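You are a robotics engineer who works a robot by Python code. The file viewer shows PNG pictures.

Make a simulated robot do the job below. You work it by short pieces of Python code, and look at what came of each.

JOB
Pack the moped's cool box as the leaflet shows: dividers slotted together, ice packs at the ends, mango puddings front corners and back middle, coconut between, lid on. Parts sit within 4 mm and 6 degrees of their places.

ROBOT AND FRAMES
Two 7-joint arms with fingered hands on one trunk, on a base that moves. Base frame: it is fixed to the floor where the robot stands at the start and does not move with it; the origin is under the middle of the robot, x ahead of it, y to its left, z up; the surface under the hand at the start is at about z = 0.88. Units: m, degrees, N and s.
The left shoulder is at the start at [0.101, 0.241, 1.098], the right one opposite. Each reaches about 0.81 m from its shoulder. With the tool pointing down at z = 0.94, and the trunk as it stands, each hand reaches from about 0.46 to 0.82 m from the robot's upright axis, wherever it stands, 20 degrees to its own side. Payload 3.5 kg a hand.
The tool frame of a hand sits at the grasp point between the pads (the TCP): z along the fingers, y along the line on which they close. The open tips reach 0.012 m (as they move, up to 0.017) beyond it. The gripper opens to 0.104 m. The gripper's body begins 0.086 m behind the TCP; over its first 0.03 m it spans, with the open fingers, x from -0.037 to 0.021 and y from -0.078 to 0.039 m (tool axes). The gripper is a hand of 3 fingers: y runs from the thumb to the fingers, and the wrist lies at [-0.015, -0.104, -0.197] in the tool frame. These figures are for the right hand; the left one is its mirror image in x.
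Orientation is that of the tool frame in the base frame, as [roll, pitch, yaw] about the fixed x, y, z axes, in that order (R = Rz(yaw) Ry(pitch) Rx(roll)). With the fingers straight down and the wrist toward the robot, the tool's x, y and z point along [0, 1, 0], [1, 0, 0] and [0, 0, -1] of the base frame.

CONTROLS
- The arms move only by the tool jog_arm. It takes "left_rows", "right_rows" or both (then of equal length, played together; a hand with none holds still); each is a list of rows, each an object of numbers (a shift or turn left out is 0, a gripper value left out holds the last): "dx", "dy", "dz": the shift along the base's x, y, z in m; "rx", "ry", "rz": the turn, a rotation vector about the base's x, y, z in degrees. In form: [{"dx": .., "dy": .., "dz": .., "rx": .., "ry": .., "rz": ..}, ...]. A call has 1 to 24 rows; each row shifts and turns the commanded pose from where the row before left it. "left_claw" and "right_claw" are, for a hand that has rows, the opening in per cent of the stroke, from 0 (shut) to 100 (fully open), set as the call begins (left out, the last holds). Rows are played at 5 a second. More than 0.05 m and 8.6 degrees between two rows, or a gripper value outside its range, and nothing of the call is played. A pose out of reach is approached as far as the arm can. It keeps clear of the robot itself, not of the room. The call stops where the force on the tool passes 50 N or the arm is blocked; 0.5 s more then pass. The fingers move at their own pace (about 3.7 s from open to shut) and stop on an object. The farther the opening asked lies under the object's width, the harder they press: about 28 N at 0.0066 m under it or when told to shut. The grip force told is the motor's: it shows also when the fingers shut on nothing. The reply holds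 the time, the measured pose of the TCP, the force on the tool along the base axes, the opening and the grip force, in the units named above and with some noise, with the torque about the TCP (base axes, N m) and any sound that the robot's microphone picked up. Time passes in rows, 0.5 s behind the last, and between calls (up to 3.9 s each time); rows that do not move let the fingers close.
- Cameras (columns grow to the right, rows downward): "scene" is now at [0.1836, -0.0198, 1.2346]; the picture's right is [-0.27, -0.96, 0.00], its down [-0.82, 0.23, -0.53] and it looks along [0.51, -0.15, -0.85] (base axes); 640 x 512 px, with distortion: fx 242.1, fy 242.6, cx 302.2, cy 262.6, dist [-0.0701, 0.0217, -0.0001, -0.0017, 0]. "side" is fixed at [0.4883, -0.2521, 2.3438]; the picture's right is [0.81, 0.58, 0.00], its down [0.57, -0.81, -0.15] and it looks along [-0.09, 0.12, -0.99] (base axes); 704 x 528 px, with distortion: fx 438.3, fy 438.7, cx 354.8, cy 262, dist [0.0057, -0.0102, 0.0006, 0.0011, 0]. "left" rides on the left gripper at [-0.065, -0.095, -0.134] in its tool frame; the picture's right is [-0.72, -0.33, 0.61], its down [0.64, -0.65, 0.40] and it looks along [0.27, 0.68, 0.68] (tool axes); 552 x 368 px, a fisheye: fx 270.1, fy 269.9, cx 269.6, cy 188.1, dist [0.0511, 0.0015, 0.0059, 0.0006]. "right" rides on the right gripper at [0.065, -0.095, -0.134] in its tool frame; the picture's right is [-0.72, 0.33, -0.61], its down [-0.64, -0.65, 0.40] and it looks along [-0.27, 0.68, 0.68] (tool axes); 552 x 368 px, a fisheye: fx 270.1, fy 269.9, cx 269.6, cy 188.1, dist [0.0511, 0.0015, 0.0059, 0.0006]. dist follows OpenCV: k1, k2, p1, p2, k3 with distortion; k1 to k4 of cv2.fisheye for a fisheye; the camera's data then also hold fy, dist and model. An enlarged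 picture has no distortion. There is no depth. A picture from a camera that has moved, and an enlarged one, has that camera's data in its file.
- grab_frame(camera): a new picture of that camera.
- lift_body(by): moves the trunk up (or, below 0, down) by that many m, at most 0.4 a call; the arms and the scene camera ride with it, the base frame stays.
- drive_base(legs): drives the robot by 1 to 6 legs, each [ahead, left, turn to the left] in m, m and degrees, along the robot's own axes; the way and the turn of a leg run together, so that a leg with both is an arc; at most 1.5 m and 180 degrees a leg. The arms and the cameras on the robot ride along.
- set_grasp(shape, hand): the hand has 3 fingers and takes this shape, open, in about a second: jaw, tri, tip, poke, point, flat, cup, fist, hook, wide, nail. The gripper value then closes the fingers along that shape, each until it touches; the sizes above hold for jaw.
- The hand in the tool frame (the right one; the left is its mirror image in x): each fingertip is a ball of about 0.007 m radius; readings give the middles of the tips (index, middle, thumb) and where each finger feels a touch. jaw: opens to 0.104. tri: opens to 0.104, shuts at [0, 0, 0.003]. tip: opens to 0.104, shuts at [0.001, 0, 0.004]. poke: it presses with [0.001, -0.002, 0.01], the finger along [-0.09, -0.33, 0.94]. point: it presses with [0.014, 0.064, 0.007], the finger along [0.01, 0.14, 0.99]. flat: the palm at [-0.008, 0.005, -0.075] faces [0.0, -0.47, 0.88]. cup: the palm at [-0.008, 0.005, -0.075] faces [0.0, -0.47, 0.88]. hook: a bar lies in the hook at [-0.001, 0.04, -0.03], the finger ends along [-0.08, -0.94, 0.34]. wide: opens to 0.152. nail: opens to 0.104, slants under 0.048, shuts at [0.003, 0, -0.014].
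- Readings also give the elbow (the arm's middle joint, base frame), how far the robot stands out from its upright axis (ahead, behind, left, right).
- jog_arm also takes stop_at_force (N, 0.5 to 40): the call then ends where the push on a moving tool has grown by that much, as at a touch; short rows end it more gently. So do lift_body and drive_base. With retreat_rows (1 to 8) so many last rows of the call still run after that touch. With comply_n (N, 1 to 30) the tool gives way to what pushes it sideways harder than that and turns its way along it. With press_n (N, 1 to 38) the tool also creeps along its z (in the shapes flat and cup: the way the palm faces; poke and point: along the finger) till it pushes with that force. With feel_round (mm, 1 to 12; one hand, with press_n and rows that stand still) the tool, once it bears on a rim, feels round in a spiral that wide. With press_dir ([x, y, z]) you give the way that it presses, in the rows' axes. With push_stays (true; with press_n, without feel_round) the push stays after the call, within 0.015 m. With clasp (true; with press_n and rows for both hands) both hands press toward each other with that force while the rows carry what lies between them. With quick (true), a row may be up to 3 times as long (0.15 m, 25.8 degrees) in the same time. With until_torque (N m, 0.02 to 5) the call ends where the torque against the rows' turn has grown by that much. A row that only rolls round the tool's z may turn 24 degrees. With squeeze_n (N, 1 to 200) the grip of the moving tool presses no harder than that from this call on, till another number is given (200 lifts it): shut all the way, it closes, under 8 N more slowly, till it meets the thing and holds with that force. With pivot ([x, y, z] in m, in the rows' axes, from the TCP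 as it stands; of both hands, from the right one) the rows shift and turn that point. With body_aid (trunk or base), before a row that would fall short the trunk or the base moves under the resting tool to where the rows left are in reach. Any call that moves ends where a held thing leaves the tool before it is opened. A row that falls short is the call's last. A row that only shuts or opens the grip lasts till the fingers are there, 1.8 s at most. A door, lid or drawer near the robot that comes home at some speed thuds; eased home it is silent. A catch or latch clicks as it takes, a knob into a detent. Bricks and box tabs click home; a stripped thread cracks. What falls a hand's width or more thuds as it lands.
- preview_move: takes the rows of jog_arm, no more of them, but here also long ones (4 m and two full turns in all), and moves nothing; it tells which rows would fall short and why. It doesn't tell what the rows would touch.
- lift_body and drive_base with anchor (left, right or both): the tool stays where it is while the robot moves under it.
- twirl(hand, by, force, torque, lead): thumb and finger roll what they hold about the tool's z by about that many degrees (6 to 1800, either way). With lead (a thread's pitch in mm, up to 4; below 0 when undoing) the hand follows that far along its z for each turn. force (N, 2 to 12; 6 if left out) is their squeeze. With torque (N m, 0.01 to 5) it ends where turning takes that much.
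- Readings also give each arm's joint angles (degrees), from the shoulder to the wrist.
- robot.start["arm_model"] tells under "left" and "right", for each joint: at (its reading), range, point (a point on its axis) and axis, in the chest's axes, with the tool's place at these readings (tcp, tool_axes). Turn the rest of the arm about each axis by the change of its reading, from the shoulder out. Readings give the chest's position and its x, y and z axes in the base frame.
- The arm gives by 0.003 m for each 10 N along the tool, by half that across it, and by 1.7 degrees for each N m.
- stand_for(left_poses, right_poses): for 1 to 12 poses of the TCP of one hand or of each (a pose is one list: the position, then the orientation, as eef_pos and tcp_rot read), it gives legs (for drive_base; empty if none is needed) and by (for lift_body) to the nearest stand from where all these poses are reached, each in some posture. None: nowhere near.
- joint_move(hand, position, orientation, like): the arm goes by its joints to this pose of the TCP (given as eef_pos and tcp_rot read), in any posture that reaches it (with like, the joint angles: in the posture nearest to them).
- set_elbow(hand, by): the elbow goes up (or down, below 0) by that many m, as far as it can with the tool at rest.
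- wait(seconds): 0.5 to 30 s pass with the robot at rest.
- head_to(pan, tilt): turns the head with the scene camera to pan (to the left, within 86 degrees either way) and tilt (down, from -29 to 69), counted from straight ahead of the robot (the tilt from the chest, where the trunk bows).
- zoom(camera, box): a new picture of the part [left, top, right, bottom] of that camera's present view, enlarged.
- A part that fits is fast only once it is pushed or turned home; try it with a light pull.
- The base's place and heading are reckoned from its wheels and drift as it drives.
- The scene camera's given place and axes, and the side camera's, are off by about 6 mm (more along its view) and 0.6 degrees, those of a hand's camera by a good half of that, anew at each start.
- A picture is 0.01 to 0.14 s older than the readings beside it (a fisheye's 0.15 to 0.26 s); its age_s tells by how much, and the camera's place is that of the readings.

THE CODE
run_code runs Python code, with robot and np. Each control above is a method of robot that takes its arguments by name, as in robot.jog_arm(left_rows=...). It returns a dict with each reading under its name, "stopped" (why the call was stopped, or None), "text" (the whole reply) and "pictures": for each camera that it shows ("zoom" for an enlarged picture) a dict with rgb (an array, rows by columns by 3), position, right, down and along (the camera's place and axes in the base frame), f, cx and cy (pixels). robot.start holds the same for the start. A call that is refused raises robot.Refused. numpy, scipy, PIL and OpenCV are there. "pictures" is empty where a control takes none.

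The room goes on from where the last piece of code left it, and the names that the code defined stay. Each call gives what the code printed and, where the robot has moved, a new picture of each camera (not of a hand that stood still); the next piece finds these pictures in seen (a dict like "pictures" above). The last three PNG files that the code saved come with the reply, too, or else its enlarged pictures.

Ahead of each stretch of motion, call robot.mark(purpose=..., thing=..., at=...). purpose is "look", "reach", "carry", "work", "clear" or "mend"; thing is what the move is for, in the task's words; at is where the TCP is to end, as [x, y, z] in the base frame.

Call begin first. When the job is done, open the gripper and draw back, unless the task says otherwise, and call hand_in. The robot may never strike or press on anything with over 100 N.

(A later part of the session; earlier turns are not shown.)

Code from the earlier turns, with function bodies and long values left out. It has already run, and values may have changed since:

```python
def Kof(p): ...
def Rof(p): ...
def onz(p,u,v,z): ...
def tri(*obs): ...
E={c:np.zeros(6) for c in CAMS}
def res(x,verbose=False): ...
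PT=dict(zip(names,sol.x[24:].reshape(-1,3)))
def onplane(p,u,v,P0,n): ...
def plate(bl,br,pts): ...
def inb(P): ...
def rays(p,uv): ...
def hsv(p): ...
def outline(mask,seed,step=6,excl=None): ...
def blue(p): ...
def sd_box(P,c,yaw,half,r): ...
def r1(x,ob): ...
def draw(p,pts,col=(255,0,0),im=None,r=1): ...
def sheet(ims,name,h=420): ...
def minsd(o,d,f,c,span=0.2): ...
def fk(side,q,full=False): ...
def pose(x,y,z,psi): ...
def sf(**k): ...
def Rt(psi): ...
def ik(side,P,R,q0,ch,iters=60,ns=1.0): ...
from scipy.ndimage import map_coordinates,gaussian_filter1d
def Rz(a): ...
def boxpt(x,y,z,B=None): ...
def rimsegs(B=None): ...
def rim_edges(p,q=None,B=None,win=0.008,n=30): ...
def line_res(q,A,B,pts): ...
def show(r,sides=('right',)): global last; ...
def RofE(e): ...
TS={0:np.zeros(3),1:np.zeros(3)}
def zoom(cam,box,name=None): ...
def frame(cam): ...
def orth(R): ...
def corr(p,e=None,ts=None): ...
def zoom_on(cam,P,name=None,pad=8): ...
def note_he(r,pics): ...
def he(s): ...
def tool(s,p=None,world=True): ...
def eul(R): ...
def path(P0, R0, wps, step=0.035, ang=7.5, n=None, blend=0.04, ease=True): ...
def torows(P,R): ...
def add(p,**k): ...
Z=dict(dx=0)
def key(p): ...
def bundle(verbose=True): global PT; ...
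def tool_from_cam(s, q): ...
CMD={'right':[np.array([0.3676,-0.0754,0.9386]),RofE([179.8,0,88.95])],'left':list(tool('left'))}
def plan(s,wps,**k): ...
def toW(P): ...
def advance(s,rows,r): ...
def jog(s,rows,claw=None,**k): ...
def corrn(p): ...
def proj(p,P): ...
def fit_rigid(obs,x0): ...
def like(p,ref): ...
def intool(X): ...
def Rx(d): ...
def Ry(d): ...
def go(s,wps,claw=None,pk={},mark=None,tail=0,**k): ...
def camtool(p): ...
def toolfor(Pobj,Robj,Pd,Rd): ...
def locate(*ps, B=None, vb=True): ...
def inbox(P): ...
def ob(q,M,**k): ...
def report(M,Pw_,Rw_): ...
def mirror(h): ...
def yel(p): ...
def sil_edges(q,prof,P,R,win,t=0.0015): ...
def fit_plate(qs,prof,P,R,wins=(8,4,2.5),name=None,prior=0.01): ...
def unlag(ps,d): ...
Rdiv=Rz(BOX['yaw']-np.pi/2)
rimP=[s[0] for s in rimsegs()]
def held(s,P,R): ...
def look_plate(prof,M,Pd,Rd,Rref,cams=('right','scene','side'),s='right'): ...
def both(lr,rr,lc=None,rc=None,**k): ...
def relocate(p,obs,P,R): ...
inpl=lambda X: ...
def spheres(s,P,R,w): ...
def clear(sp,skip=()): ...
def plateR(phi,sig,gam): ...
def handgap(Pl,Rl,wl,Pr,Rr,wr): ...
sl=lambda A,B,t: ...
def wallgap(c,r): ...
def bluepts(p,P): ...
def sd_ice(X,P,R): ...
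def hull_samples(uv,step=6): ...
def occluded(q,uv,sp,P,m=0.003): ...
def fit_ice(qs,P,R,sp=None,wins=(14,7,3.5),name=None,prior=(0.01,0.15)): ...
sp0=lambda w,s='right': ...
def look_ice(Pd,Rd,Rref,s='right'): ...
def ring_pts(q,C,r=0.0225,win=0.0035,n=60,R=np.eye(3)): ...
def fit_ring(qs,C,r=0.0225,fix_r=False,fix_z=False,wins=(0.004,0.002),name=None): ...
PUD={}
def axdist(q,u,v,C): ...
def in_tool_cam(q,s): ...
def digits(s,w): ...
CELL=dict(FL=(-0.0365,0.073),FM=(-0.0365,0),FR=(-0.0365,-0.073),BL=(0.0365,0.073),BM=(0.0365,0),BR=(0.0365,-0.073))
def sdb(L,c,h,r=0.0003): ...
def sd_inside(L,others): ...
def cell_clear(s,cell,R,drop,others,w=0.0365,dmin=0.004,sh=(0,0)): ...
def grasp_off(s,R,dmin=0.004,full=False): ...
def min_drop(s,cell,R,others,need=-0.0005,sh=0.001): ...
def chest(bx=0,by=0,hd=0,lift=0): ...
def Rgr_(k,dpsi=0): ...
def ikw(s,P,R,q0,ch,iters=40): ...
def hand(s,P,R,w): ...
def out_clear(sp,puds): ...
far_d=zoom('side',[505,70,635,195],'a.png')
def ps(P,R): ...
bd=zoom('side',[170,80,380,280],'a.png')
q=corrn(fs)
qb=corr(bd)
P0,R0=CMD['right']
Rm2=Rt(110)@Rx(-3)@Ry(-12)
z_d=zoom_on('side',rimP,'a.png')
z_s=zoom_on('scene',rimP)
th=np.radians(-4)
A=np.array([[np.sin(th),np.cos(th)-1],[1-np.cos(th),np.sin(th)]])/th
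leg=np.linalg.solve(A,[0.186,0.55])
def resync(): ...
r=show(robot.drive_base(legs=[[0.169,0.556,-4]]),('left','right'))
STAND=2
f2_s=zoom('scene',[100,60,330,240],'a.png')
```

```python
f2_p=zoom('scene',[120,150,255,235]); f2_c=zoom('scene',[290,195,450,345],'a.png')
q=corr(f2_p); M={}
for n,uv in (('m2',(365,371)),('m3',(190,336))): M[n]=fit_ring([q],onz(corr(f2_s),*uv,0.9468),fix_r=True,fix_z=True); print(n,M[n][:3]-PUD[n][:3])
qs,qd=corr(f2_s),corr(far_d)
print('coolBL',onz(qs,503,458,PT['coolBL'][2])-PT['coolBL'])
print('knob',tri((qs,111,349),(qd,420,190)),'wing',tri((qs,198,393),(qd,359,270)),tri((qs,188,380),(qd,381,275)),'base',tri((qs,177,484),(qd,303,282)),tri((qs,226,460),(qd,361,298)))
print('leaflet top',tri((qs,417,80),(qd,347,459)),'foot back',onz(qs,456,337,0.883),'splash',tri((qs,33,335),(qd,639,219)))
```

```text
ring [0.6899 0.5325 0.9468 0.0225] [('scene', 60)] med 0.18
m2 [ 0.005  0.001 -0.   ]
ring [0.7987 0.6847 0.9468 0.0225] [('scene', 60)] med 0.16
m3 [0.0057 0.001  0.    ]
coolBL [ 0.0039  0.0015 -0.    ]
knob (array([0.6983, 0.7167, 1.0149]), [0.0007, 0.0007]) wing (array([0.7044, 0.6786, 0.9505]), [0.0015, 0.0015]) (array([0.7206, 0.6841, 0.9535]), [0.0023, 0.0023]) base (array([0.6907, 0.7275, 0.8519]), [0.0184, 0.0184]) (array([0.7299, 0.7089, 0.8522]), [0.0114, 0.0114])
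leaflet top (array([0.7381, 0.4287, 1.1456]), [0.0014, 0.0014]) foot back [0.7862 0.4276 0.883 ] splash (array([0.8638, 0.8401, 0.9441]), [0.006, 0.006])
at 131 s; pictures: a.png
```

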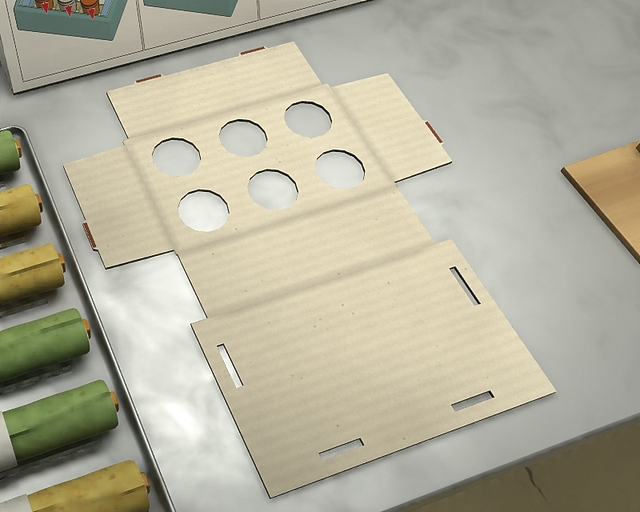

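```python
TS[2]=TS[1]-[0.005,0.001,0]; resync()
def chW(): return Rz(TS[STAND][2])@np.array(last['chest axes']).T,toW(last['chest position'])
CH=chW()
def sdcyl(c,xy,r,top):
    q=np.c_[np.linalg.norm(c[:,:2]-xy,axis=1)-r,c[:,2]-top]; return np.linalg.norm(np.maximum(q,0),axis=1)+np.minimum(q.max(1),0)
def sdquad(c,O,U,V):
    O,U,V=map(np.array,(O,U,V)); a=np.clip((c-O)@U/(U@U),0,1); b=np.clip((c-O)@V/(V@V),0,1); return np.linalg.norm(c-O-a[:,None]*U-b[:,None]*V,axis=1)-0.003
def far_clear(sp,puds=()):
    c,r=sp; d=dict(body=sd_box(c,np.array([0.698,0.717,0.915]),0.31,[0.027,0.027,0.033],0.001),wing=sd_box(c,np.array([0.698,0.717,0.951]),0.31,[0.01,0.045,0.004],0.001),knob=np.maximum(sdcyl(c,[0.698,0.717],0.021,1.016),0.998-c[:,2]),stem=sdcyl(c,[0.698,0.717],0.01,1.01),splash=sd_box(c,np.array([0.862,0.5,0.9]),-0.01,[0.01,1,0.045],0.001),wall=0.868-c[:,0],leaf=sdquad(c,[0.589,0.431,0.883],[0,-0.42,0],[0.15,0,0.262]))
    for k in puds: d[k]=sdcyl(c,PUD[k][:2],0.0285,0.947)
    k=min(d,key=lambda k:(d[k]-r).min()); return round(float((d[k]-r).min())*1000),k
for psl in (115,125,135,145,155):
    R=Rt(psl)@Rx(2)@Ry(-18); P=PUD['m3'][:3]+grasp_off('left',R)[0]; a=[ik('left',P+d,R,[95,20,-85,60,50,-70,90],CH) for d in ([0,0,0],[0,0,0.06])]
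    print('L',psl,far_clear(hand('left',P,R,0.043),['m2']),[(round(x[1]),np.round(x[0]),round(x[2]*1000)) for x in a])
for psr in (80,90,100,110,120):
    R=Rt(psr)@Rx(-3)@Ry(-12); P=PUD['m2'][:3]+grasp_off('right',R)[0]; a=[ik('right',P+d,R,[100,10,-95,60,-100,60,-130],CH) for d in ([0,0,0],[0,0,0.06])]
    print('R',psr,far_clear(hand('right',P,R,0.043),['m3']),[(round(x[1]),np.round(x[0]),round(x[2]*1000)) for x in a])
for t in (0,2,4):
    print('left FL',t,[(psi,l,min_drop('left','FL',Rt(psi)@Rx(t)@Ry(l),['BM'])) for psi in (42,45,48) for l in (-15,-18,-21)],np.round(grasp_off('left',Rt(45)@Rx(t)@Ry(-18))[1]*1000,1))
for t in (-5,-3,0):
    print('right BM',t,[(psi,l,min_drop('right','BM',Rt(psi)@Rx(t)@Ry(l),['FL'])) for psi in (-141,-138,-135,-132) for l in (-10,-14)],np.round(grasp_off('right',Rt(45)@Rx(t)@Ry(-12))[1]*1000,1))
```

```text
L 115 (10, 'splash') [(31, array([ 86.,  13., -82.,  33.,  59., -50.,  64.]), 0), (37, array([ 91.,  15., -82.,  39.,  61., -57.,  65.]), 0)]
L 125 (11, 'knob') [(30, array([ 86.,  10., -84.,  32.,  53., -55.,  78.]), 0), (36, array([ 92.,  13., -84.,  38.,  56., -61.,  78.]), 0)]
L 135 (13, 'knob') [(24, array([ 87.,   5., -85.,  26.,  50., -59.,  88.]), 0), (32, array([ 92.,   9., -86.,  34.,  53., -66.,  88.]), 0)]
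L 145 (17, 'knob') [(13, array([ 87.,  -2., -87.,  15.,  49., -61.,  94.]), 4), (19, array([ 93.,   1., -86.,  21.,  51., -68.,  93.]), 0)]
L 155 (18, 'knob') [(12, array([ 87.,  -4., -88.,  14.,  47., -67., 105.]), 15), (17, array([ 93.,  -2., -87.,  19.,  49., -73., 103.]), 11)]
R 80 (84, 'leaf') [(1, array([  89.,  -22., -104.,   24., -124.,   66., -120.]), 0), (5, array([  97.,  -18., -101.,   32., -121.,   72., -120.]), 0)]
R 90 (83, 'leaf') [(10, array([  91.,  -13., -102.,   40., -127.,   64., -121.]), 0), (12, array([  98.,  -11., -100.,   45., -122.,   69., -123.]), 0)]
R 100 (82, 'leaf') [(16, array([  91.,   -7., -102.,   49., -126.,   59., -127.]), 0), (18, array([  98.,   -5., -100.,   52., -121.,   64., -129.]), 0)]
R 110 (76, 'leaf') [(20, array([  92.,   -3., -102.,   53., -124.,   53., -135.]), 0), (22, array([  99.,   -1., -100.,   57., -118.,   57., -138.]), 0)]
R 120 (68, 'leaf') [(23, array([  94.,   -0., -106.,   56., -116.,   45., -145.]), 0), (24, array([ 101.,    1., -105.,   59., -110.,   49., -148.]), 0)]
left FL 0 [(42, -15, 4), (42, -18, 4), (42, -21, 4), (45, -15, 14), (45, -18, 0), (45, -21, 2), (48, -15, 30), (48, -18, 30), (48, -21, 30)] [4.  9.3 5.2]
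left FL 2 [(42, -15, 6), (42, -18, 4), (42, -21, 4), (45, -15, 0), (45, -18, 0), (45, -21, 0), (48, -15, 30), (48, -18, 30), (48, -21, 0)] [ 5.2 10.4  4. ]
left FL 4 [(42, -15, 8), (42, -18, 6), (42, -21, 6), (45, -15, 0), (45, -18, 0), (45, -21, 0), (48, -15, 20), (48, -18, 0), (48, -21, 0)] [ 7.5 12.7  4. ]
right BM -5 [(-141, -10, 6), (-141, -14, 6), (-138, -10, 4), (-138, -14, 4), (-135, -10, 16), (-135, -14, 4), (-132, -10, 30), (-132, -14, 30)] [ 7.5  4.  11.4]
right BM -3 [(-141, -10, 6), (-141, -14, 6), (-138, -10, 4), (-138, -14, 4), (-135, -10, 4), (-135, -14, 4), (-132, -10, 20), (-132, -14, 16)] [7.5 4.  9.1]
right BM 0 [(-141, -10, 6), (-141, -14, 6), (-138, -10, 4), (-138, -14, 4), (-135, -10, 6), (-135, -14, 6), (-132, -10, 10), (-132, -14, 10)] [7.5 4.  5.6]
at 131 s; pictures: none, as the robot has not moved
```

```python
RLm=Rt(125)@Rx(2)@Ry(-19); RRm=Rt(108)@Rx(-1.5)@Ry(-12)
offL=grasp_off('left',RLm,0.0045)[0]; offR=grasp_off('right',RRm,0.0045)[0]; gL=PUD['m3'][:3]+offL; gR=PUD['m2'][:3]+offR; print(offL,offR)
PLp,RLp=path(*CMD['left'],[(gL+[-0.012,-0.004,0.115],RLm),(gL+[0,0,0.025],RLm)],n=17,blend=0.05)
PRp,RRp=path(*CMD['right'],[(gR+[-0.02,0,0.075],RRm),(gR+[0,0,0.025],RRm)],n=17,blend=0.05)
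print([far_clear(hand('left',p,r_.as_matrix(),0.044),['m2'])[0] for p,r_ in zip(PLp,RLp)]); print([far_clear(hand('right',p,r_.as_matrix(),0.044),['m3'])[0] for p,r_ in zip(PRp,RRp)])
print([float(handgap(PLp[i],RLp[i].as_matrix(),0.044,PRp[i],RRp[i].as_matrix(),0.044)) for i in range(18)])
ll=torows(PLp,RLp)+[Z,Z]; rr=torows(PRp,RRp)+[Z,Z]; print(robot.preview_move(left_rows=ll,right_rows=rr)['text'])
```

```text
[ 0.0006 -0.0005 -0.0029] [-0.001   0.0028 -0.004 ]
[133, 123, 106, 89, 76, 66, 60, 55, 51, 49, 46, 49, 45, 35, 31, 28, 25, 22]
[89, 84, 73, 62, 51, 42, 36, 36, 40, 49, 60, 72, 79, 80, 80, 79, 78, 78]
[0.214, 0.203, 0.181, 0.161, 0.144, 0.129, 0.119, 0.114, 0.112, 0.1, 0.09, 0.085, 0.082, 0.075, 0.065, 0.059, 0.053, 0.051]
every row is in reach
left fingertips at the last pose, as now bent (base frame): [[0.842, 0.703, 0.966], [0.832, 0.716, 0.96], [0.762, 0.655, 0.968]]
right fingertips at the last pose, as now bent (base frame): [[0.73, 0.554, 0.963], [0.735, 0.538, 0.966], [0.647, 0.521, 0.963]]
at 131 s; pictures: scene, side
```

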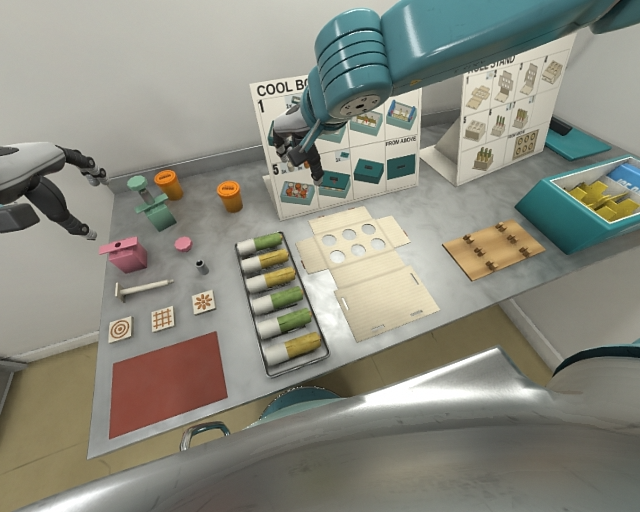

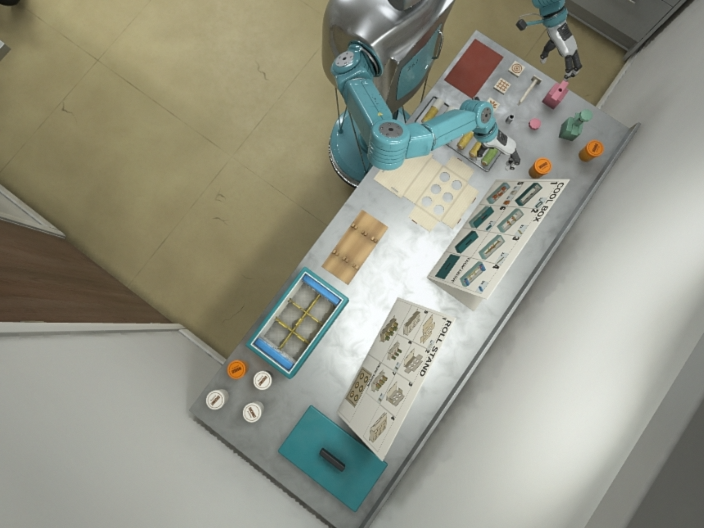

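```python
E['left']=E['left'].copy(); E['left'][:3]+=he('left')[1].T@[0.002,-0.0005,-0.0005]
robot.mark(purpose='reach',thing='mango puddings',at=list(gR))
r=both(ll,rr,lc=70,rc=70)
def see_pud(s,C,name=None):
    # pudding top relative to the TCP, in world axes, from the hand camera alone
    p=zoom(s,[170,150,340,320] if s=='right' else [200,150,370,320]); q=camtool(p); P,R=tool(s,p); q['position']=R@q['position']; q['right'],q['down'],q['along']=(R@Rof(q)).T
    x=fit_ring([q],np.array(C)-CMD[s][0],fix_r=True,wins=(0.005,0.003,0.002),name=name); return x[:3],q
dL,qL_=see_pud('left',PUD['m3'][:3],'a.png'); dR,qR_=see_pud('right',PUD['m2'][:3],'b.png')
print('expected',PUD['m3'][:3]-toW(last['left_eef_pos']),PUD['m2'][:3]-toW(last['right_eef_pos']))
zoom('side',[500,90,630,195],'c.png');
```

```text
t 134.7 stopped: None
  left [0.7994, 0.6812, 0.9664] [-177.6, 18.8, 125.9] F [-0.1, 0.9, 0.3] T [-0.01, -0.01, 0.01] w 0.0721 gf 0.1
   q [87.7, 12.5, -83.1, 36.8, 52.7, -57.3, 79.5] elbow [0.4177, 0.7954, 1.1769] tips [[-0.006, 0.0433, 0.0038], [0.0106, 0.0438, 0.0047], [-0.0005, -0.0441, 0.0031]]
  right [0.6914, 0.5359, 0.9679] [178.4, 11.9, 107.6] F [-0.5, 0.4, -0.7] T [-0.02, 0.01, -0.01] w 0.0738 gf 0.1
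   q [95.5, -4.6, -102.6, 50.8, -118.1, 55.6, -137.1] elbow [0.3809, 0.3307, 1.2084] tips [[0.0056, 0.0441, 0.0046], [-0.0116, 0.0426, 0.004], [0.0004, -0.0438, 0.0032]]
   left_mean force [0.42, 0.32, -0.07]
   right_mean force [-0.03, 0.08, -0.11]
   left joints allow a turn about the tool's z of [40.0, -10.0]
   right joints allow a turn about the tool's z of [40.0, -20.0]
   cmd [0.7935 0.6832 0.9689] [-177.88   18.99  125.69] meas [0.7926 0.6823 0.9674] [-177.73   18.87  125.82] diff mm [-0.9 -0.9 -1.6]
   cmd [0.6839 0.5343 0.9678] [178.47  12.   107.68] meas [0.6857 0.5355 0.9678] [178.38  11.95 107.6 ] diff mm [1.8 1.2 0. ]
ring [ 0.0004  0.0011 -0.0204  0.0225] [('left', 49)] med 0.15
ring [ 0.0008 -0.004  -0.0227  0.0225] [('right', 58)] med 0.17
expected [-0.0001  0.0021 -0.0196] [-0.0003 -0.0047 -0.0211]
at 135 s; pictures: scene, right, left, side, a.png, b.png, c.png
```

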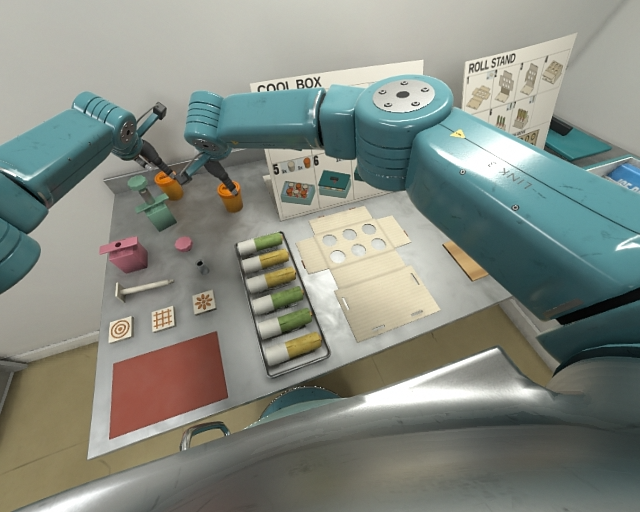

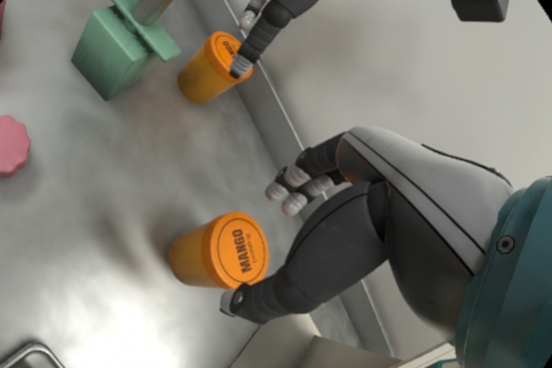

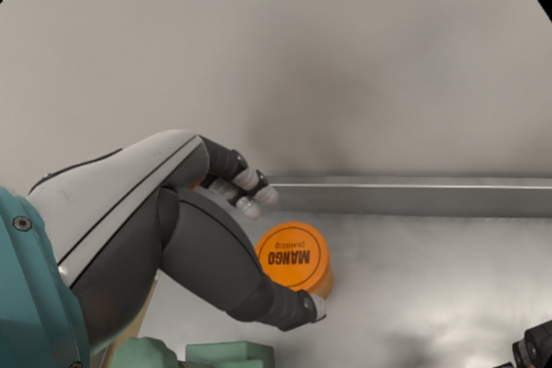

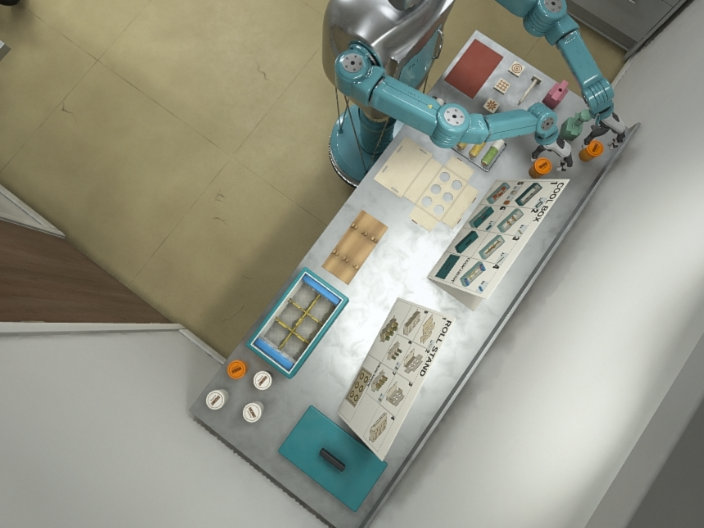

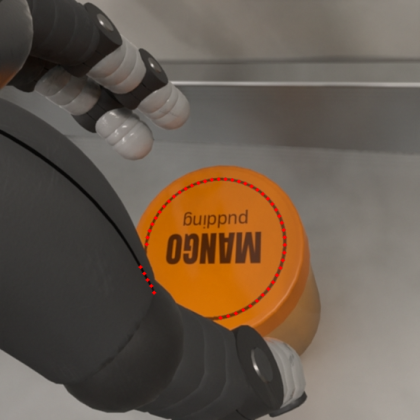

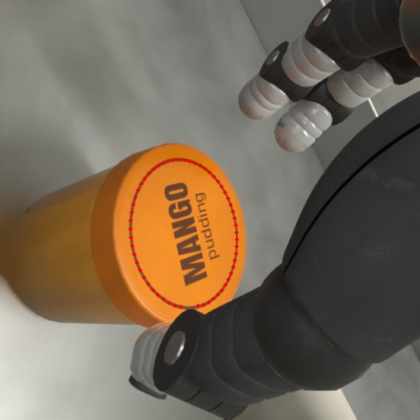

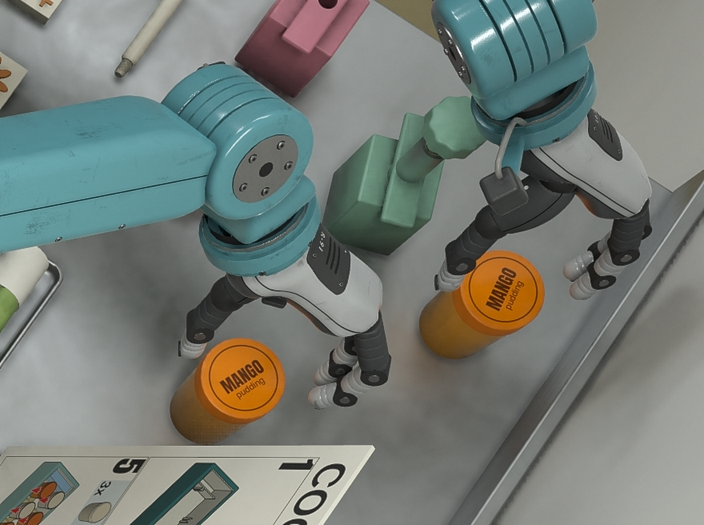

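```python
mL=0.7*dL+0.3*np.array([-0.0001,0.0021,-0.0196])+offL; mR=0.7*dR+0.3*np.array([-0.0003,-0.0047,-0.0211])+offR; print(mL,mR)
ll=plan('left',[(CMD['left'][0]+mL,CMD['left'][1])],n=5); rr=plan('right',[(CMD['right'][0]+mR,CMD['right'][1])],n=5)
r=both(ll,rr,stop_at_force=4); assert not r['stopped']
r=both([Z]*6,[Z]*6,lc=0,rc=0,squeeze_n=8)
dL,qL_=see_pud('left',PUD['m3'][:3],'a.png'); dR,qR_=see_pud('right',PUD['m2'][:3],'b.png')
zoom('scene',[125,150,255,235],'c.png');
```

```text
[ 0.0008  0.0009 -0.023 ] [-0.0005 -0.0014 -0.0263]
t 136.4 stopped: None
  left [0.7999, 0.6832, 0.9449] [-177.9, 18.9, 125.8] F [0.4, 1.0, 0.1] T [-0.04, -0.01, 0.0] w 0.0721 gf 0.1
   q [85.7, 10.6, -83.3, 32.5, 52.5, -54.0, 78.5] elbow [0.4155, 0.7891, 1.1668] tips [[-0.006, 0.0433, 0.0038], [0.0106, 0.0438, 0.0047], [-0.0005, -0.0441, 0.0031]]
  right [0.689, 0.5345, 0.9408] [178.4, 11.9, 107.5] F [0.7, 0.4, 0.5] T [-0.02, 0.0, -0.01] w 0.0738 gf 0.0
   q [89.1, -4.6, -96.2, 49.3, -126.6, 56.5, -138.3] elbow [0.38, 0.3314, 1.179] tips [[0.0056, 0.0441, 0.0046], [-0.0116, 0.0426, 0.004], [0.0004, -0.0438, 0.0032]]
   left joints allow a turn about the tool's z of [40.0, -10.0]
   right joints allow a turn about the tool's z of [40.0, -20.0]
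   cmd [0.7943 0.6841 0.9459] [-177.88   18.99  125.69] meas [0.7935 0.6837 0.9448] [-177.77   18.83  125.88] diff mm [-0.8 -0.4 -1.1]
   cmd [0.6834 0.533  0.9415] [178.47  12.   107.68] meas [0.6832 0.5343 0.941 ] [178.4   11.93 107.56] diff mm [-0.2  1.3 -0.5]
t 139.3 stopped: None
  left [0.8, 0.6834, 0.9446] [-177.9, 18.9, 125.8] F [0.2, -0.8, 0.2] T [0.0, 0.01, -0.03] w 0.0488 gf 8.0
   q [85.7, 10.6, -83.3, 32.5, 52.5, -54.0, 78.4] elbow [0.4155, 0.7891, 1.1668] tips [[-0.006, 0.0305, 0.0034], [0.0101, 0.0304, 0.0035], [-0.0002, -0.0334, 0.0032]]
  right [0.6891, 0.5347, 0.9407] [178.4, 11.9, 107.6] F [-0.4, 0.5, -0.5] T [0.01, -0.01, 0.02] w 0.0486 gf 8.7
   q [89.1, -4.6, -96.2, 49.3, -126.6, 56.5, -138.3] elbow [0.38, 0.3314, 1.179] tips [[0.0058, 0.0298, 0.0036], [-0.0112, 0.0309, 0.0038], [0.0003, -0.0339, 0.0023]]
   left_mean force [-0.13, -0.1, 0.09]
   left_touch [[-0.0045, 0.0257, 0.0041], [0.0106, 0.0265, 0.0034], [0.0001, -0.0292, 0.0032]]
   right_mean force [0.01, 0.15, -0.04]
   right_touch [[0.0046, 0.0244, 0.0036], [-0.0108, 0.0258, 0.0042], [-0.0002, -0.0288, 0.0034]]
   left joints allow a turn about the tool's z of [40.0, -10.0]
   right joints allow a turn about the tool's z of [40.0, -20.0]
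   cmd [0.7943 0.6841 0.9459] [-177.88   18.99  125.69] meas [0.7936 0.6838 0.9445] [-177.78   18.84  125.88] diff mm [-0.7 -0.3 -1.4]
   cmd [0.6834 0.533  0.9415] [178.47  12.   107.68] meas [0.6833 0.5345 0.9409] [178.39  11.92 107.58] diff mm [-0.1  1.5 -0.6]
ring [-0.0005 -0.0004 -0.0005  0.0225] [('left', 46)] med 0.61
ring [ 0.0007 -0.0039  0.005   0.0225] [('right', 40)] med 0.13
at 139 s; pictures: scene, right, left, side, a.png, b.png, c.png
```

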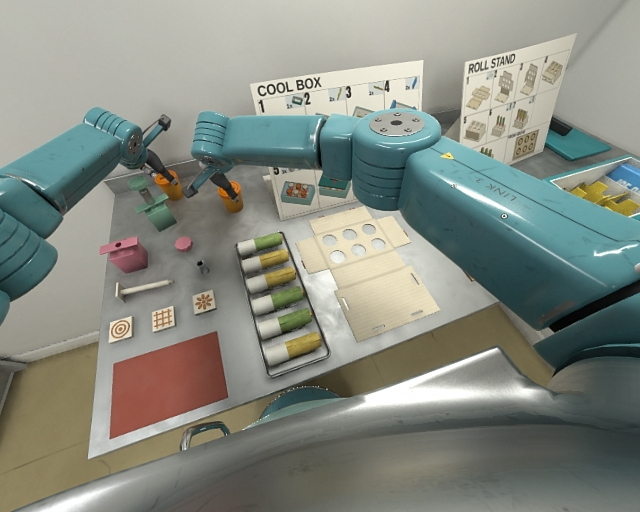

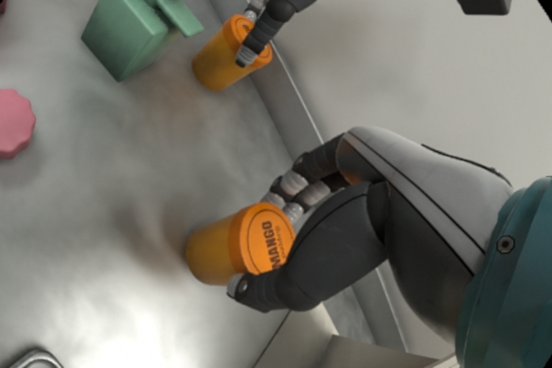

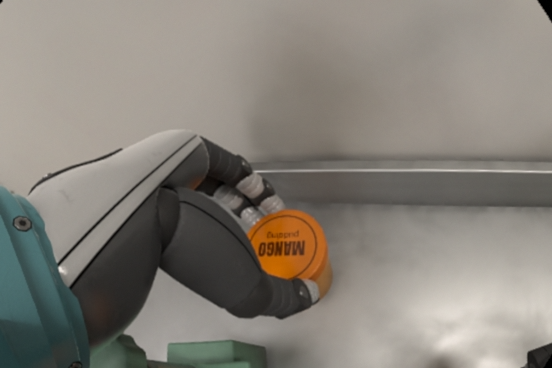

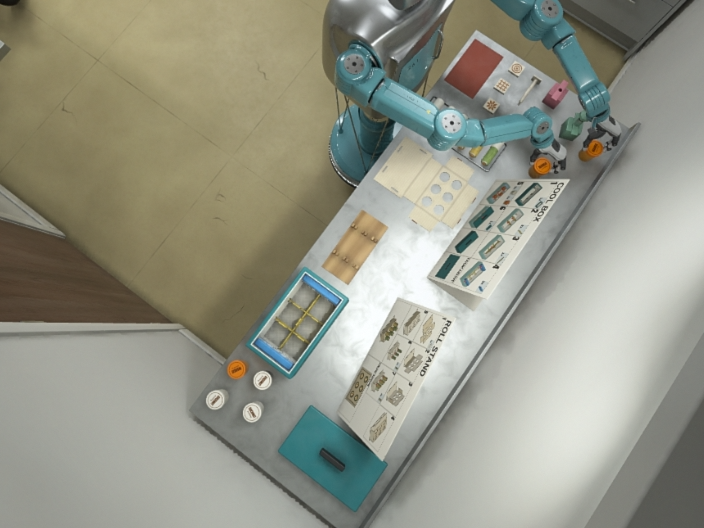

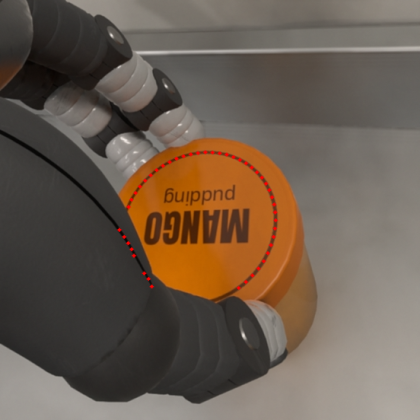

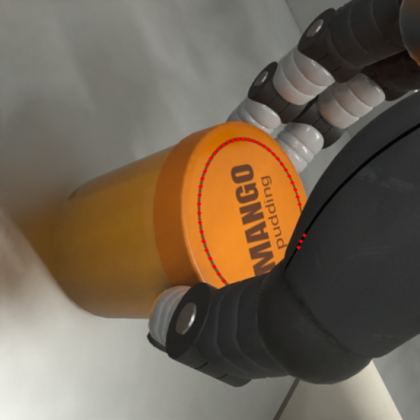

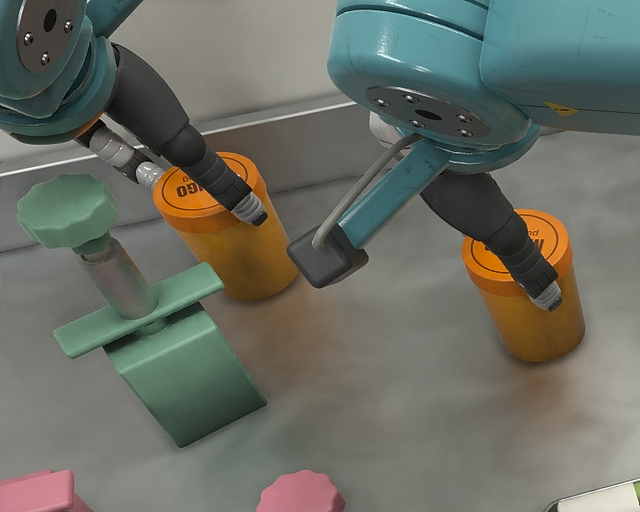

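```python
def ring_pts(q,C,r=0.0225,win=0.0035,n=72,R=np.eye(3)):
    G=q['rgb'].astype(float)[...,0]; H,W=G.shape; pts=[]; lv=[]
    for a in np.linspace(0,2*np.pi,n,endpoint=False):
        rr=np.linspace(r-win-0.001,r+win+0.001,60); uv=proj(q,C+rr[:,None]*(R@[np.cos(a),np.sin(a),0]))
        if uv.min()<1 or uv[:,0].max()>W-2 or uv[:,1].max()>H-2: continue
        y=gaussian_filter1d(map_coordinates(G,[uv[:,1],uv[:,0]],order=1),1.5); k=max(int(0.0013/(rr[1]-rr[0])),3); i=np.arange(k,60-k); sc=np.minimum(y[i-k],y[i+k])-y[i]; j=i[sc.argmax()]
        px=q['rgb'][int(round(uv[j,1])),int(round(uv[j,0]))].astype(float)
        if sc.max()>0.13*y[j-k] and abs(y[j-k]-y[j+k])<0.2*y[j-k] and px[0]>1.18*px[2] and y[j-k]>60: pts.append(uv[j]); lv.append(y[j-k])
    return np.array(pts)[np.array(lv)>0.55*np.median(lv)] if pts else np.zeros((0,2))
dL,qL_=see_pud('left',PUD['m3'][:3]); dR,qR_=see_pud('right',PUD['m2'][:3])
def mg(s,P,R,q7,ch):
    x=ikw(s,P,R,[100,60,-100,90,-80,70,q7] if s=='right' else [95,20,-85,70,70,-70,q7],ch); return round(x[1]) if x[2]<0.001 else -99
Pp=lambda n,z:PUD[n][:3]+[0,0,z]
def evalstand(stand):
    ch=chest(*stand); o={}
    for k,q7 in (('FR',140),('BR',70),('BM',70),('BL',-20),('FM',-40)): o[k]=min(mg('right',boxpt(*CELL[k],z),Rgr_(k),q7,ch) for z in (-0.025,0.075))
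    o['turn']=mg('right',boxpt(-0.03,-0.03,0.085),Rgr_('BM',47),30,ch)
    o['lFL']=min(mg('left',boxpt(*CELL['FL'],z),Rt(45)@Rx(2)@Ry(-19),10,ch) for z in (-0.025,0.075))
    o['m1']=min(mg('right',Pp('m1',z),Rgr_('FR',20),100,ch) for z in (0,0.115))
    o['c1BR']=min(mg('right',Pp('c1',z),Rgr_('BR',20),50,ch) for z in (0,0.115))
    o['c2BR']=min(mg('right',Pp('c2',z),Rgr_('BR',0),50,ch) for z in (0,0.115))
    o['c2BL']=min(mg('right',Pp('c2',z),Rgr_('BL',30),-50,ch) for z in (0,0.115))
    o['c3FM']=min(mg('right',Pp('c3',z),Rgr_('FM',0),-100,ch) for z in (0,0.115))
    return o
for stand in [(-0.08,-0.05,0,0.119),(-0.08,-0.1,0,0.119),(-0.1,-0.12,-4,0.119),(-0.06,-0.08,-4,0.119),(-0.08,-0.1,-10,0.119),(-0.05,-0.08,-4,0.24),(-0.04,-0.08,-4,0.30)]: print(stand,evalstand(stand))
```

```text
ring [-0.0015 -0.0009  0.0013  0.0225] [('left', 45)] med 0.15
ring [ 0.0005 -0.0038  0.0052  0.0225] [('right', 44)] med 0.16
(-0.08, -0.05, 0, 0.119) {'FR': 19, 'BR': 17, 'BM': 23, 'BL': 14, 'FM': 5, 'turn': 5, 'lFL': 16, 'm1': 11, 'c1BR': -4, 'c2BR': -99, 'c2BL': 20, 'c3FM': 29}
(-0.08, -0.1, 0, 0.119) {'FR': 10, 'BR': 22, 'BM': 28, 'BL': 15, 'FM': 8, 'turn': 10, 'lFL': 26, 'm1': 18, 'c1BR': 1, 'c2BR': -7, 'c2BL': 13, 'c3FM': 26}
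(-0.1, -0.12, -4, 0.119) {'FR': 8, 'BR': 23, 'BM': 28, 'BL': 12, 'FM': 18, 'turn': 10, 'lFL': 35, 'm1': 22, 'c1BR': 1, 'c2BR': -3, 'c2BL': 10, 'c3FM': 28}
(-0.06, -0.08, -4, 0.119) {'FR': 13, 'BR': 21, 'BM': 28, 'BL': 16, 'FM': 6, 'turn': 9, 'lFL': 27, 'm1': 17, 'c1BR': 0, 'c2BR': -7, 'c2BL': 15, 'c3FM': 27}
(-0.08, -0.1, -10, 0.119) {'FR': 13, 'BR': 22, 'BM': 27, 'BL': 13, 'FM': 18, 'turn': 9, 'lFL': 34, 'm1': 22, 'c1BR': -1, 'c2BR': -6, 'c2BL': 15, 'c3FM': 30}
(-0.05, -0.08, -4, 0.24) {'FR': 27, 'BR': 30, 'BM': 33, 'BL': 18, 'FM': 16, 'turn': 18, 'lFL': 25, 'm1': 31, 'c1BR': -99, 'c2BR': -99, 'c2BL': 22, 'c3FM': 22}
(-0.04, -0.08, -4, 0.3) {'FR': 33, 'BR': 34, 'BM': 37, 'BL': 19, 'FM': 17, 'turn': 22, 'lFL': 23, 'm1': 36, 'c1BR': -99, 'c2BR': -99, 'c2BL': 18, 'c3FM': 18}
at 139 s; pictures: 529_zoom.png, 530_zoom.png
```

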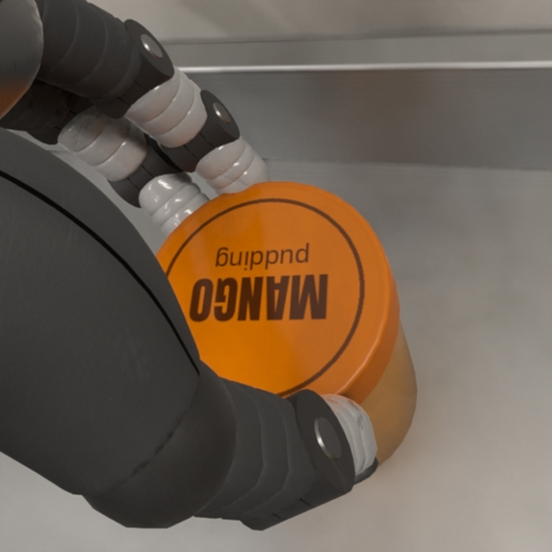

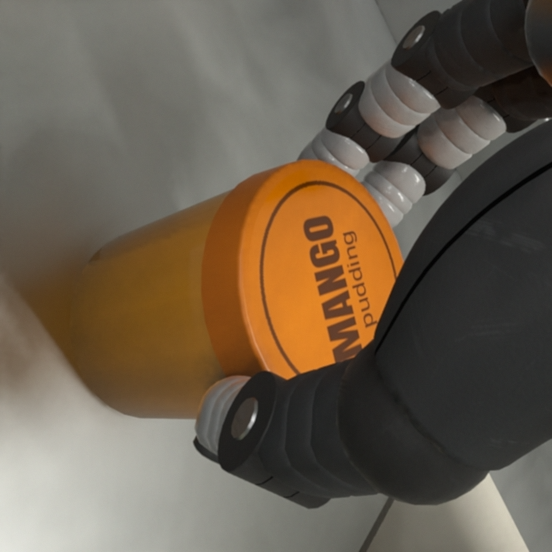

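```python
ch=chest(-0.085,-0.115,-4.2,0.119)
for n,oth in (('c1',['c2','c3']),('c2',['c1','c3']),('c3',['c1','c2'])):
    print(n,[(-135+dp,out_clear(hand('right',Pp(n,-0.003),Rgr_('BR',dp),0.043),oth)[0],min(mg('right',Pp(n,z),Rgr_('BR',dp),50-dp,ch) for z in (0,0.11))) for dp in range(-105,31,15)])
PL0,PR0=CMD['left'][0],CMD['right'][0]
PLp,RLp=path(*CMD['left'],[(PL0+[0,0,0.03],RLm),(PL0+[-0.012,-0.012,0.155],RLm),([0.53,0.68,1.10],Rz(np.radians(-60))@RLm)],n=22,blend=0.05)
PRp,RRp=path(*CMD['right'],[(PR0+[0,0,0.04],RRm),(PR0+[-0.07,-0.01,0.12],Rz(np.radians(-15))@RRm),([0.46,0.31,1.085],Rz(np.radians(-100))@RRm)],n=22,blend=0.05)
def pudsph(P): return np.array([P+[0,0,-0.012],P+[0,0,-0.04]]),np.array([0.031,0.034])
print([min(far_clear(hand('left',p,r_.as_matrix(),0.034))[0],far_clear(pudsph(p))[0]) for p,r_ in zip(PLp,RLp)]); print([min(far_clear(hand('right',p,r_.as_matrix(),0.034))[0],far_clear(pudsph(p))[0]) for p,r_ in zip(PRp,RRp)])
print(min(handgap(PLp[i],RLp[i].as_matrix(),0.034,PRp[i],RRp[i].as_matrix(),0.034) for i in range(23)))
ll=torows(PLp,RLp); rr=torows(PRp,RRp); print(robot.preview_move(left_rows=ll,right_rows=rr)['text'])
```

```text
c1 [(-240, 9, 0), (-225, 2, 27), (-210, -2, 44), (-195, -9, 41), (-180, -11, 33), (-165, -10, 25), (-150, -5, 17), (-135, 4, 10), (-120, 16, 5), (-105, 28, 1)]
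c2 [(-240, 12, 36), (-225, -12, 46), (-210, -33, 37), (-195, -49, 27), (-180, -59, 17), (-165, -62, 9), (-150, -59, 2), (-135, -63, -3), (-120, -59, -6), (-105, -45, -6)]
c3 [(-240, 39, 27), (-225, 24, 48), (-210, 4, 41), (-195, -12, 31), (-180, -23, 21), (-165, -26, 7), (-150, -23, -99), (-135, -27, -99), (-120, -22, -99), (-105, -9, -99)]
[11, 20, 26, 29, 33, 35, 37, 39, 45, 39, 28, 20, 16, 16, 19, 26, 37, 50, 65, 81, 98, 115, 123]
[77, 79, 74, 67, 60, 60, 62, 61, 56, 54, 55, 60, 66, 75, 85, 94, 103, 113, 122, 132, 141, 151, 155]
0.053
every row is in reach
left fingertips at the last pose, as now bent (base frame): [[0.561, 0.661, 1.097], [0.568, 0.675, 1.091], [0.505, 0.693, 1.098]]
right fingertips at the last pose, as now bent (base frame): [[0.475, 0.282, 1.079], [0.459, 0.279, 1.082], [0.461, 0.345, 1.079]]
at 139 s; pictures: scene, side
```

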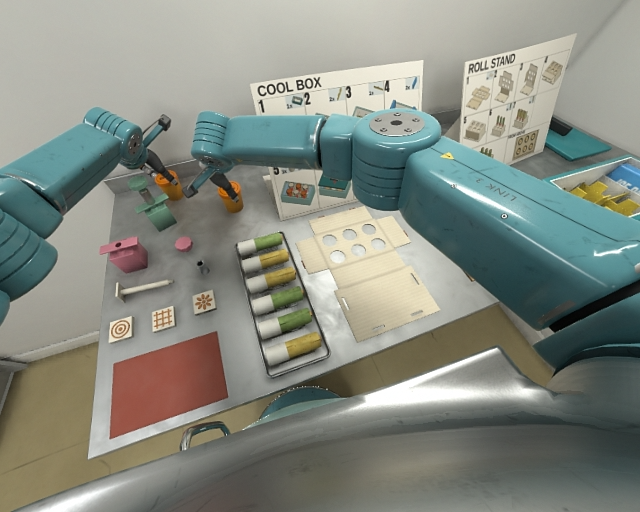

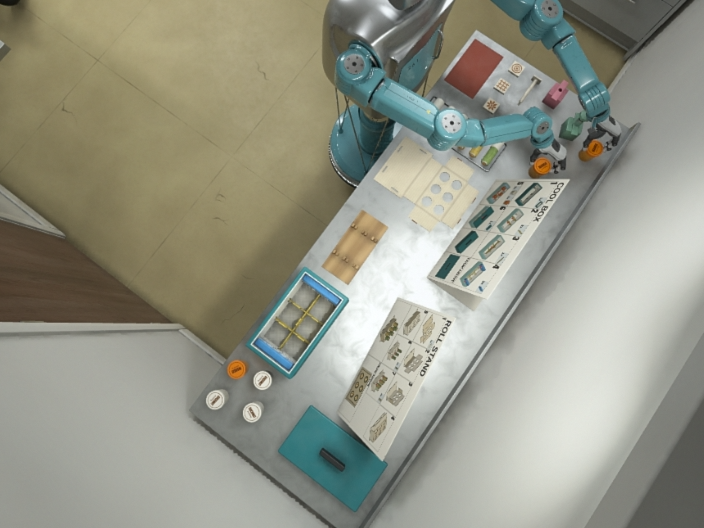

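```python
robot.mark(purpose='carry',thing='mango puddings',at=[0.46,0.31,1.085])
up=[dict(dz=0.004),dict(dz=0.008),dict(dz=0.008),dict(dz=0.005)]
r=both(up,up)
dL2,_=see_pud('left',CMD['left'][0]+dL,'a.png'); dR2,_=see_pud('right',CMD['right'][0]+dR,'b.png'); zoom('scene',[115,140,255,235],'c.png');
```

```text
t 141.0 stopped: None
  left [0.8008, 0.6839, 0.9699] [-177.6, 18.9, 125.9] F [0.8, 0.4, -2.0] T [0.01, 0.0, -0.01] w 0.0488 gf 8.2
   q [87.8, 12.0, -82.3, 35.5, 52.6, -57.2, 78.4] elbow [0.4189, 0.7946, 1.1785] tips [[-0.006, 0.0305, 0.0034], [0.0101, 0.0304, 0.0035], [-0.0002, -0.0334, 0.0032]]
  right [0.6887, 0.5342, 0.9659] [178.4, 11.9, 107.6] F [0.3, -0.1, -0.8] T [0.01, 0.01, 0.04] w 0.0486 gf 8.4
   q [91.8, -3.6, -95.2, 51.9, -125.0, 59.0, -138.6] elbow [0.3808, 0.3279, 1.1949] tips [[0.0058, 0.0298, 0.0036], [-0.0112, 0.0309, 0.0038], [0.0003, -0.0339, 0.0023]]
   left_touch [[-0.005, 0.0266, 0.004], [0.0109, 0.0261, 0.0038], [0.0013, -0.0285, 0.0038]]
   right_touch [[0.005, 0.0251, 0.0039], [-0.0114, 0.0254, 0.0042], [-0.0012, -0.0288, 0.0027]]
   left joints allow a turn about the tool's z of [40.0, -10.0]
   right joints allow a turn about the tool's z of [40.0, -20.0]
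   cmd [0.7943 0.6841 0.9709] [-177.88   18.99  125.69] meas [0.7948 0.6841 0.9698] [-177.69   18.9   125.97] diff mm [ 0.4  0.  -1.2]
   cmd [0.6834 0.533  0.9665] [178.47  12.   107.68] meas [0.6829 0.5341 0.9659] [178.42  11.91 107.55] diff mm [-0.5  1.2 -0.6]
ring [-0.0014 -0.0007  0.001   0.0225] [('left', 45)] med 0.08
ring [ 0.001  -0.0041  0.0046  0.0225] [('right', 44)] med 0.25
at 141 s; pictures: scene, right, left, side, a.png, b.png, c.png
```

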